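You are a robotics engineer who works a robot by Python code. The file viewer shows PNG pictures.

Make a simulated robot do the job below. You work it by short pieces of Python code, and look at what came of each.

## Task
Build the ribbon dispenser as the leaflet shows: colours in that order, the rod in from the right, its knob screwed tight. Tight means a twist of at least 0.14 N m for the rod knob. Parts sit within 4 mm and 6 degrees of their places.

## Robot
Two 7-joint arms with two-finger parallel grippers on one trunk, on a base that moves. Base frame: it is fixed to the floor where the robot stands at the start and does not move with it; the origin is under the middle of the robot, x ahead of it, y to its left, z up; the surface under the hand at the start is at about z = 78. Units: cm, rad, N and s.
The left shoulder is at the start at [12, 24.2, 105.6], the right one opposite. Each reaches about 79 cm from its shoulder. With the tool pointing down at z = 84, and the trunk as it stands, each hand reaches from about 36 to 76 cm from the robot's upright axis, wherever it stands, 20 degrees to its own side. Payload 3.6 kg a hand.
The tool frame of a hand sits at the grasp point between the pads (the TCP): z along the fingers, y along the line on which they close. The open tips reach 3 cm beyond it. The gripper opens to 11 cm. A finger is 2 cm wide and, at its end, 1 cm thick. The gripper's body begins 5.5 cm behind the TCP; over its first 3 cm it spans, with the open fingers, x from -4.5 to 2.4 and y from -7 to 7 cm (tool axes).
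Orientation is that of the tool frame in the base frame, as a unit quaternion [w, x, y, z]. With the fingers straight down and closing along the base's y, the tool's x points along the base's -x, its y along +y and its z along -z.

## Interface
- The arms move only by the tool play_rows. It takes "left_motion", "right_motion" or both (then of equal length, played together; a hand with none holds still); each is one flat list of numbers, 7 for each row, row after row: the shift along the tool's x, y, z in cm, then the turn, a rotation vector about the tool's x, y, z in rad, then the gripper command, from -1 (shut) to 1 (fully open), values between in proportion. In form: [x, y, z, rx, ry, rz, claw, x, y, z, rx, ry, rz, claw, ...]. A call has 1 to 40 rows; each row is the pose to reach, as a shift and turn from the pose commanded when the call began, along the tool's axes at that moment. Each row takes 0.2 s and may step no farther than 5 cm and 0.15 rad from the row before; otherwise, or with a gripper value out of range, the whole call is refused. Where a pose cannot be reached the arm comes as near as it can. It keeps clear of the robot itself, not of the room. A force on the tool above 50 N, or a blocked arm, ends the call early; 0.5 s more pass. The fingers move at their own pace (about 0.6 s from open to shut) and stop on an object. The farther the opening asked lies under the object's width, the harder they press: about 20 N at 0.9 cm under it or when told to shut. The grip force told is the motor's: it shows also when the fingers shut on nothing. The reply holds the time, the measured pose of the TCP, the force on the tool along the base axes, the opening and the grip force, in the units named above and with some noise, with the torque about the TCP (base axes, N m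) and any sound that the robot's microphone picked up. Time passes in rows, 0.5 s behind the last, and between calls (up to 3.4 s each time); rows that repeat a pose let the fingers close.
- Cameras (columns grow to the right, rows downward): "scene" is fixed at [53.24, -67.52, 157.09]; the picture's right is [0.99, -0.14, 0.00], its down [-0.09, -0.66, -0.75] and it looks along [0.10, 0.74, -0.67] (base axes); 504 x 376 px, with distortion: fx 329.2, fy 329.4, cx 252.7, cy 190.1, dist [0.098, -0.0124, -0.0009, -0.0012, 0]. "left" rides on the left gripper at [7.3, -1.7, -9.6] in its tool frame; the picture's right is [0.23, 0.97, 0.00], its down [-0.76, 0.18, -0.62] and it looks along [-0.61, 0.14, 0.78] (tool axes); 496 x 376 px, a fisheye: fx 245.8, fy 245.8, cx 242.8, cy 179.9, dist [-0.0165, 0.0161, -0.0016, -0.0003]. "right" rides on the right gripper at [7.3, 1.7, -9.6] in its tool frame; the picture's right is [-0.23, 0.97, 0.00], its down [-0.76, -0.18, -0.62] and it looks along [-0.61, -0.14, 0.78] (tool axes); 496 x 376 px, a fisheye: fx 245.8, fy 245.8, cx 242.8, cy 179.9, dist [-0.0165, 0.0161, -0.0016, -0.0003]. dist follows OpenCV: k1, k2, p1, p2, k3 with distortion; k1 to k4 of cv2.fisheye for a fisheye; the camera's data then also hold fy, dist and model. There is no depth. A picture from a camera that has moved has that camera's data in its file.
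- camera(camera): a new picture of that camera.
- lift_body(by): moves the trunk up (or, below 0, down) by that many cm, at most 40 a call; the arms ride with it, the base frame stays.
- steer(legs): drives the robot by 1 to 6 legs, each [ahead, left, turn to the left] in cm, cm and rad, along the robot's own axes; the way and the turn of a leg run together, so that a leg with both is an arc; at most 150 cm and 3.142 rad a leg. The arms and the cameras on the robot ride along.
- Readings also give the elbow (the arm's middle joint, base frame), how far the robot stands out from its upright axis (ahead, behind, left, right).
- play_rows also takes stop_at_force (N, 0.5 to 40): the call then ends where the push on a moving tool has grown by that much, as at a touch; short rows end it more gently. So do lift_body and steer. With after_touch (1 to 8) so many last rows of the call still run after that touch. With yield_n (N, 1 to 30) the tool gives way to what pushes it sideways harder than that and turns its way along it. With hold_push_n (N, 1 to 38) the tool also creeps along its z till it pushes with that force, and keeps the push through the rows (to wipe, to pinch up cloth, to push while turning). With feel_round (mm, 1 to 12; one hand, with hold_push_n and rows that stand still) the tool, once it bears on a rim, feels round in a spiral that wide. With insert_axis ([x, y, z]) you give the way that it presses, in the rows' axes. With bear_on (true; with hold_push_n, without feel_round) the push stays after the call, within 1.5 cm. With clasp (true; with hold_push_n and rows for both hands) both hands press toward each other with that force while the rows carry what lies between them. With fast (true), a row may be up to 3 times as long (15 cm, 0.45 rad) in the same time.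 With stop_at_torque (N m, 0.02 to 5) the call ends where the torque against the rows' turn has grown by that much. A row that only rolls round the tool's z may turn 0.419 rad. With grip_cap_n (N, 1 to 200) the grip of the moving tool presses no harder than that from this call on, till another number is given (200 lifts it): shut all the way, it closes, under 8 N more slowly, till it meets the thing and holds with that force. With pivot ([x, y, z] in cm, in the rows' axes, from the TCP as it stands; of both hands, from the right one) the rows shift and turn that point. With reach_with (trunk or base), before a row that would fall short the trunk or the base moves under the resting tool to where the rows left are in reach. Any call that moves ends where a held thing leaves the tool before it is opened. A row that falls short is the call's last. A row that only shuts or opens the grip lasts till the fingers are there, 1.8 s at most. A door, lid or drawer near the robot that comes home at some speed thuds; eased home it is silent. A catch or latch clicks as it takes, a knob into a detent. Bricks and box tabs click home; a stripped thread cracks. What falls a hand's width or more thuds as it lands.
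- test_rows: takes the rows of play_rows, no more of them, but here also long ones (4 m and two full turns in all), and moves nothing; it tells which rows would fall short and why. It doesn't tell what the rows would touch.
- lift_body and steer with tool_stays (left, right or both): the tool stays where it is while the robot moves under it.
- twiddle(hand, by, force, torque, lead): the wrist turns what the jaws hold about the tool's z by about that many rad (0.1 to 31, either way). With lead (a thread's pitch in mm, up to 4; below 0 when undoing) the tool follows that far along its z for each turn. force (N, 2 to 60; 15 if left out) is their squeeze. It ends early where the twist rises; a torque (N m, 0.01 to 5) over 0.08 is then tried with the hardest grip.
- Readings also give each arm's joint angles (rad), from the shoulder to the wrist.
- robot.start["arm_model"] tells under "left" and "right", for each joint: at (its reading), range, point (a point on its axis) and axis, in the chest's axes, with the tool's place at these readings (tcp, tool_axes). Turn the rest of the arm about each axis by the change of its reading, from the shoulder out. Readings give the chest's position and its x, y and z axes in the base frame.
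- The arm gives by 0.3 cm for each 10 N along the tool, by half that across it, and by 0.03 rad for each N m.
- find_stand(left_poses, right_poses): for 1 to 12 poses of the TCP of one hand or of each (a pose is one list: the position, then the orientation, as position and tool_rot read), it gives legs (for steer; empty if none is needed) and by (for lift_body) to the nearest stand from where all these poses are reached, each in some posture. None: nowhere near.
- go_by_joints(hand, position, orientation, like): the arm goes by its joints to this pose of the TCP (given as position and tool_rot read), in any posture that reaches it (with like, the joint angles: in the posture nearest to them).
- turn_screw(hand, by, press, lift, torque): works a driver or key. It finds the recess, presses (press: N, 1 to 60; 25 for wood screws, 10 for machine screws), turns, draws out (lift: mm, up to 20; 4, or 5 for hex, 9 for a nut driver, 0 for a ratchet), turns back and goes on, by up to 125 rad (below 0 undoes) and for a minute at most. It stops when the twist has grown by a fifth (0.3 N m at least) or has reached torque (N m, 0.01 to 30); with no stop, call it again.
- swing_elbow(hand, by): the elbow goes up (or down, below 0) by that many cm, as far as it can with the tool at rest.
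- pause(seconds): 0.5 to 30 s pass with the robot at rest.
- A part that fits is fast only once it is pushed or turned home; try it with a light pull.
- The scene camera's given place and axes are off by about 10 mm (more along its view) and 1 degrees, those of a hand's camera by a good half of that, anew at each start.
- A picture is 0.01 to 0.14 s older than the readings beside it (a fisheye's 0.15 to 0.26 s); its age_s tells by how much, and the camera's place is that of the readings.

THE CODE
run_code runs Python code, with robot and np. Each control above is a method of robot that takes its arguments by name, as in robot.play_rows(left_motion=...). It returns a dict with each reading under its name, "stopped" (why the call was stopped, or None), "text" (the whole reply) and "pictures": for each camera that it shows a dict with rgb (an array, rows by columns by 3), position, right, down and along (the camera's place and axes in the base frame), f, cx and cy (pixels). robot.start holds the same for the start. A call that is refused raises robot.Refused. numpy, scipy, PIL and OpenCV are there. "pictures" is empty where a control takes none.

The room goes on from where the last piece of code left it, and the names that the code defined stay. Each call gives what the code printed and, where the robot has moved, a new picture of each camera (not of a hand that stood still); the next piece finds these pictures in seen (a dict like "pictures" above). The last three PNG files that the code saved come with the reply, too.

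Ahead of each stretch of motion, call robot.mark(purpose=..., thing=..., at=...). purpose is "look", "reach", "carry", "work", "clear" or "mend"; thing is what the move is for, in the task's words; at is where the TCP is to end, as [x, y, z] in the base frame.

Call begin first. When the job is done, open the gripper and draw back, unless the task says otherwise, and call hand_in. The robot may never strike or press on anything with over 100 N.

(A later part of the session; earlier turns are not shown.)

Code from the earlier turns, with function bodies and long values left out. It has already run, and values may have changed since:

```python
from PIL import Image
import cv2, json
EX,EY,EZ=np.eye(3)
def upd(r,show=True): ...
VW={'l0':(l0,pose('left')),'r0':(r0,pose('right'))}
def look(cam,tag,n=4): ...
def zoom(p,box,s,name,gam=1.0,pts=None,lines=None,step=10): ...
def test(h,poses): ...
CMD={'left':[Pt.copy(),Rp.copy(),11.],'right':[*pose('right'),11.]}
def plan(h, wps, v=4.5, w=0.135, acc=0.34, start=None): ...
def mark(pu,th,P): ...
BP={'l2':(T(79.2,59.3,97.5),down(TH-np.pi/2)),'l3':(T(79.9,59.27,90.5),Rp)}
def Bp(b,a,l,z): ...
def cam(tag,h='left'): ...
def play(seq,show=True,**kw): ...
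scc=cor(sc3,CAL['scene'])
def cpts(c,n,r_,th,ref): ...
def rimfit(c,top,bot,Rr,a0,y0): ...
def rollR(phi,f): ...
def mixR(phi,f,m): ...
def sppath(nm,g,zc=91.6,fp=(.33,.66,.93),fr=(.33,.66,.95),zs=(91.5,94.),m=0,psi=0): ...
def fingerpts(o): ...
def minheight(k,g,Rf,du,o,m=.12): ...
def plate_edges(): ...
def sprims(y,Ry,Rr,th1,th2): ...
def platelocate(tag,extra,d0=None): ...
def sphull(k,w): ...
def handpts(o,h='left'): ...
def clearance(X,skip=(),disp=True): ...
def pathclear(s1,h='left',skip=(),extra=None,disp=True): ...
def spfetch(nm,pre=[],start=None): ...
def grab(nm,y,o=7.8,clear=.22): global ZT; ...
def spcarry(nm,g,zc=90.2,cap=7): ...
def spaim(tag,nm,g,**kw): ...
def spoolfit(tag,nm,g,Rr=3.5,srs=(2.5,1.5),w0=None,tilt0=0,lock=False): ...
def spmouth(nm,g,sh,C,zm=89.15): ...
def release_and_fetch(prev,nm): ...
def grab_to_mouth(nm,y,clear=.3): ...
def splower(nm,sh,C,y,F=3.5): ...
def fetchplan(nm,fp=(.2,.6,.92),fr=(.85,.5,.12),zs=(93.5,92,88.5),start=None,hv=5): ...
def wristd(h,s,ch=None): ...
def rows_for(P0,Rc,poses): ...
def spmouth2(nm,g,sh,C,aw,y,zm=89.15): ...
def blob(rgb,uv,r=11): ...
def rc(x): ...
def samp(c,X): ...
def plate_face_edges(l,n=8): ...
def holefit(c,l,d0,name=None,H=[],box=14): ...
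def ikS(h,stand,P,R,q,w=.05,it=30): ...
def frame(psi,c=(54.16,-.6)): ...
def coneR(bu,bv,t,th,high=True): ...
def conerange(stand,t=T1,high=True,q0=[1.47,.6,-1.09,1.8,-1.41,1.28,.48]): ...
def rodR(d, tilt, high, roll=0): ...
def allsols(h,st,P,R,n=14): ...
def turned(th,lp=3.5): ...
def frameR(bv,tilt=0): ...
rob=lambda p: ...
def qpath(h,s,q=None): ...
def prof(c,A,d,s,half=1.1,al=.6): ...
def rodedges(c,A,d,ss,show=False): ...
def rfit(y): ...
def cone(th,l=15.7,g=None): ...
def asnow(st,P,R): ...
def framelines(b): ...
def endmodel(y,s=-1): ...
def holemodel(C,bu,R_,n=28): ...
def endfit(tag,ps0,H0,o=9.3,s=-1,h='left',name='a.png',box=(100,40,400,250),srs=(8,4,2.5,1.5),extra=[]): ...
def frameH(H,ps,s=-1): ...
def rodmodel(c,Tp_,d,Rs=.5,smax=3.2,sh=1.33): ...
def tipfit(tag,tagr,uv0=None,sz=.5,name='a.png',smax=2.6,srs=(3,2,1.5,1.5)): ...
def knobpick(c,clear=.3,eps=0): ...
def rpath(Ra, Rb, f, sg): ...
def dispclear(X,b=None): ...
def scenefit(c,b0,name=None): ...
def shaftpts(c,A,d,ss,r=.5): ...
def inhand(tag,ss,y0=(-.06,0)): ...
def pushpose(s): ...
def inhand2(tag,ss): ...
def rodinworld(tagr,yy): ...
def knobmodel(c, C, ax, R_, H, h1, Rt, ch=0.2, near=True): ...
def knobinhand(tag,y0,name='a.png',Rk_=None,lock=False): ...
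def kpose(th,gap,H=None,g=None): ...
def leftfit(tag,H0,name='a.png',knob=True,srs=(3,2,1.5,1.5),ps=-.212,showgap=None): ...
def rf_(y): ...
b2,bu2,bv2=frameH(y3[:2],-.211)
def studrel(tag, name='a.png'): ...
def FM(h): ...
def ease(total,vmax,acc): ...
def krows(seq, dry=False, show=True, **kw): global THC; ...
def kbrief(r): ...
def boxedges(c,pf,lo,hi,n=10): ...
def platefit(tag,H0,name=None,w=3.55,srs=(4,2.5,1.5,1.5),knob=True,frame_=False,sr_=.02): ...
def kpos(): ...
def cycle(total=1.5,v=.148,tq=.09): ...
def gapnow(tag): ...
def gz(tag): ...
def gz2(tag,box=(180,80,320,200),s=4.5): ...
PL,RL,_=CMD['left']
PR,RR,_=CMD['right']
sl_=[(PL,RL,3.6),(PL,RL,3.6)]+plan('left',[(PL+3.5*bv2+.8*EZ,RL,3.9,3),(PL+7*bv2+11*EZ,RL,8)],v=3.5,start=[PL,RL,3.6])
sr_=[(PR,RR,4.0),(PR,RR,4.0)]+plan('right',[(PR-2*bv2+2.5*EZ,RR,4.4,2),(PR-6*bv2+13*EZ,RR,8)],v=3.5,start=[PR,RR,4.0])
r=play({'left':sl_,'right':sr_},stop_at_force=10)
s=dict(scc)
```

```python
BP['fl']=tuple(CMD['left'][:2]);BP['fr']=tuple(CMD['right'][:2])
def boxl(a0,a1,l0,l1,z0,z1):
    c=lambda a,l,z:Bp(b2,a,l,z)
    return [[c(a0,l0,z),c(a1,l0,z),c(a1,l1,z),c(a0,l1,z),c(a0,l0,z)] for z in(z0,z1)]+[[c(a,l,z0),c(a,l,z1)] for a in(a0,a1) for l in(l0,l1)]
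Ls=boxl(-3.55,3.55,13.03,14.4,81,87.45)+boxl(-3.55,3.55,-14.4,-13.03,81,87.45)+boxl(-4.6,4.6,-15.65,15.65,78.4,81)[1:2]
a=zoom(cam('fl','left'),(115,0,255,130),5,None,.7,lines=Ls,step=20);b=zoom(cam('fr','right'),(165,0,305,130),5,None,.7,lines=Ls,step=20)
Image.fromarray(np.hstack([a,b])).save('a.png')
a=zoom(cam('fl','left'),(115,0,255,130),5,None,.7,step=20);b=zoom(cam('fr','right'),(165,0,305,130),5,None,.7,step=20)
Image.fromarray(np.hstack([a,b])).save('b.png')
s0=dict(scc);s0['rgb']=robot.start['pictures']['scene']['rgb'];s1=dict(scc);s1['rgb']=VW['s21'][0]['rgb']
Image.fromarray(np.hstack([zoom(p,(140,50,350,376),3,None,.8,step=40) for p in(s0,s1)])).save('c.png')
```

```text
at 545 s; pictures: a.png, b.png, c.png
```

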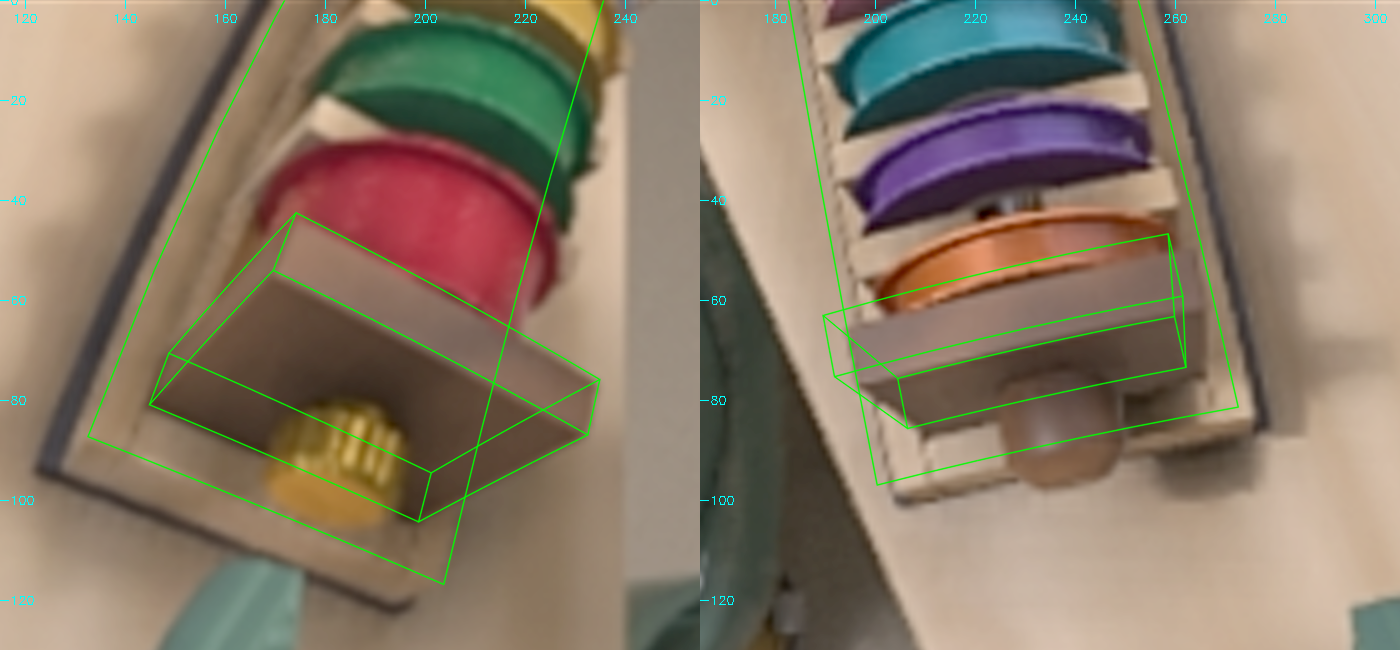

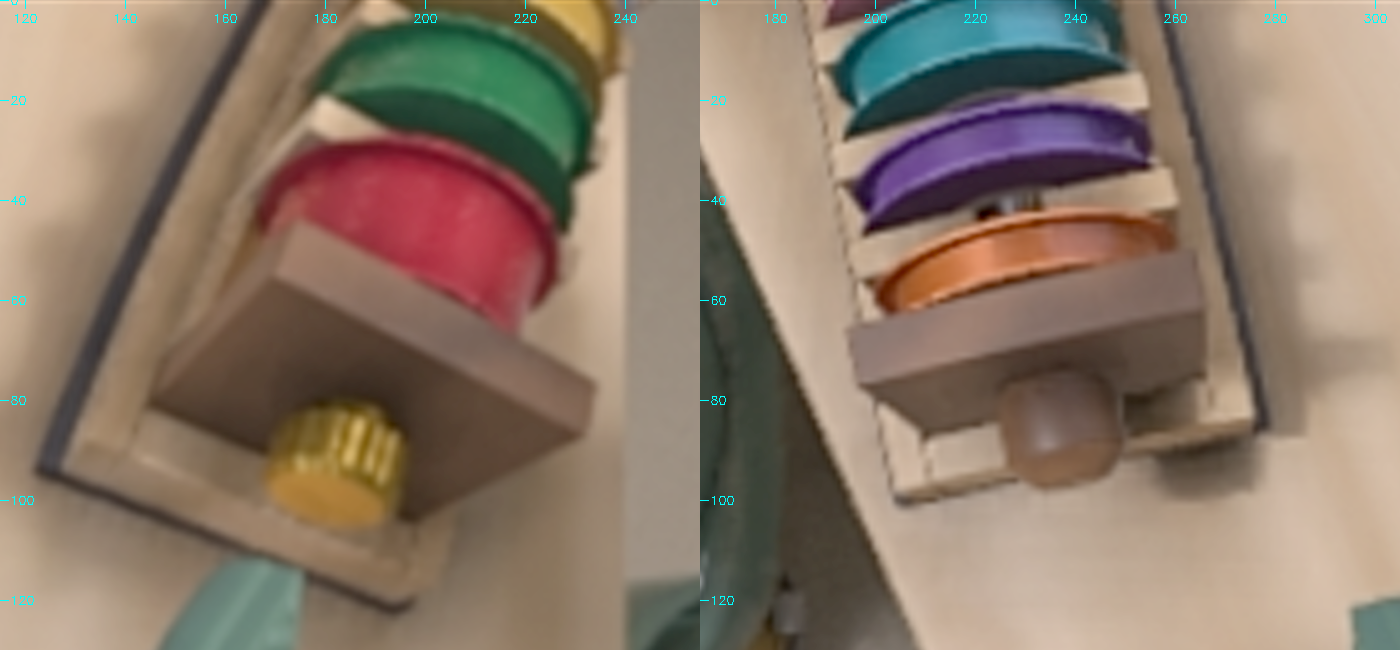

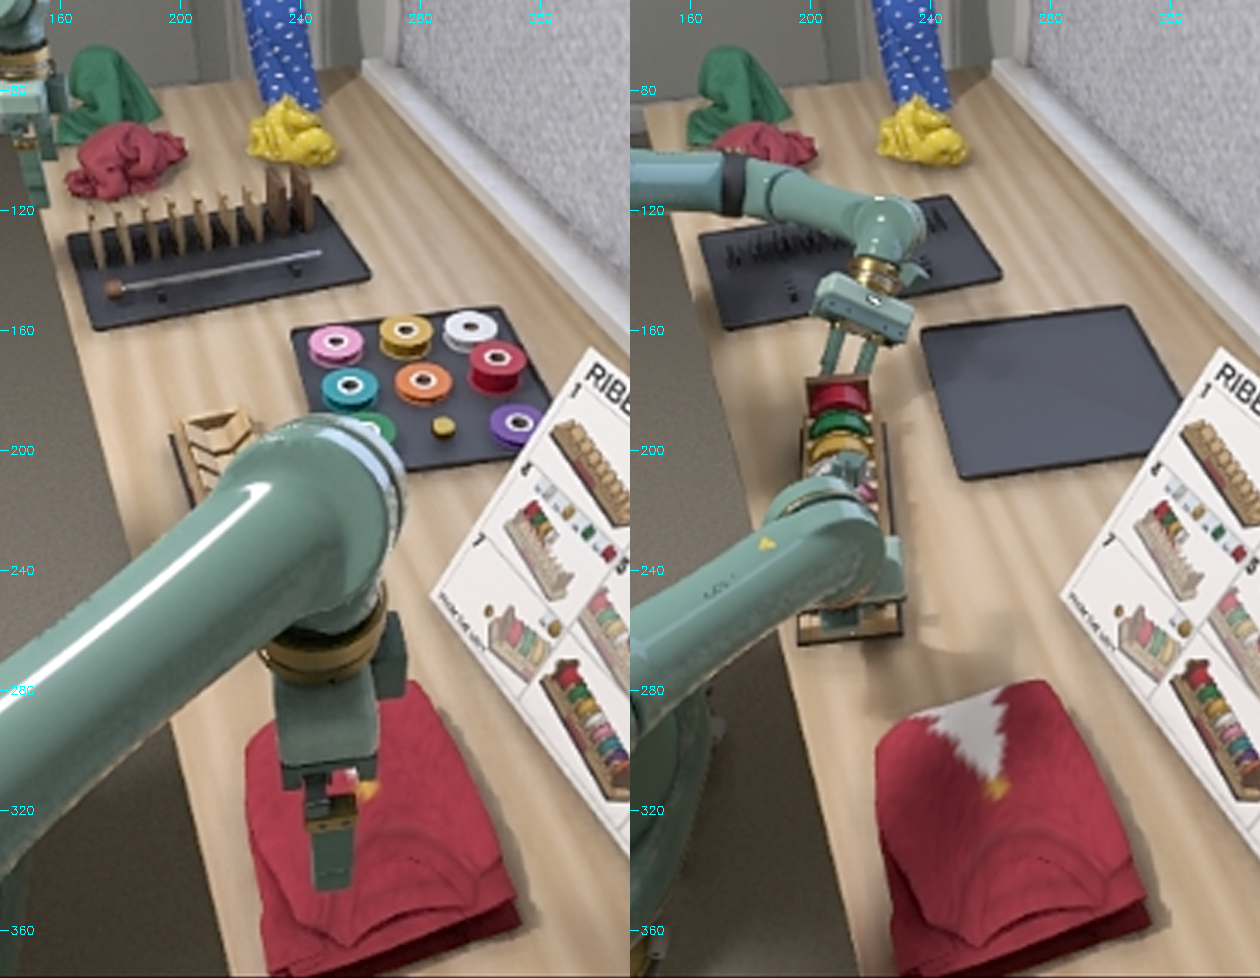

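Request:
hand_in()

```text
Handed in.
```

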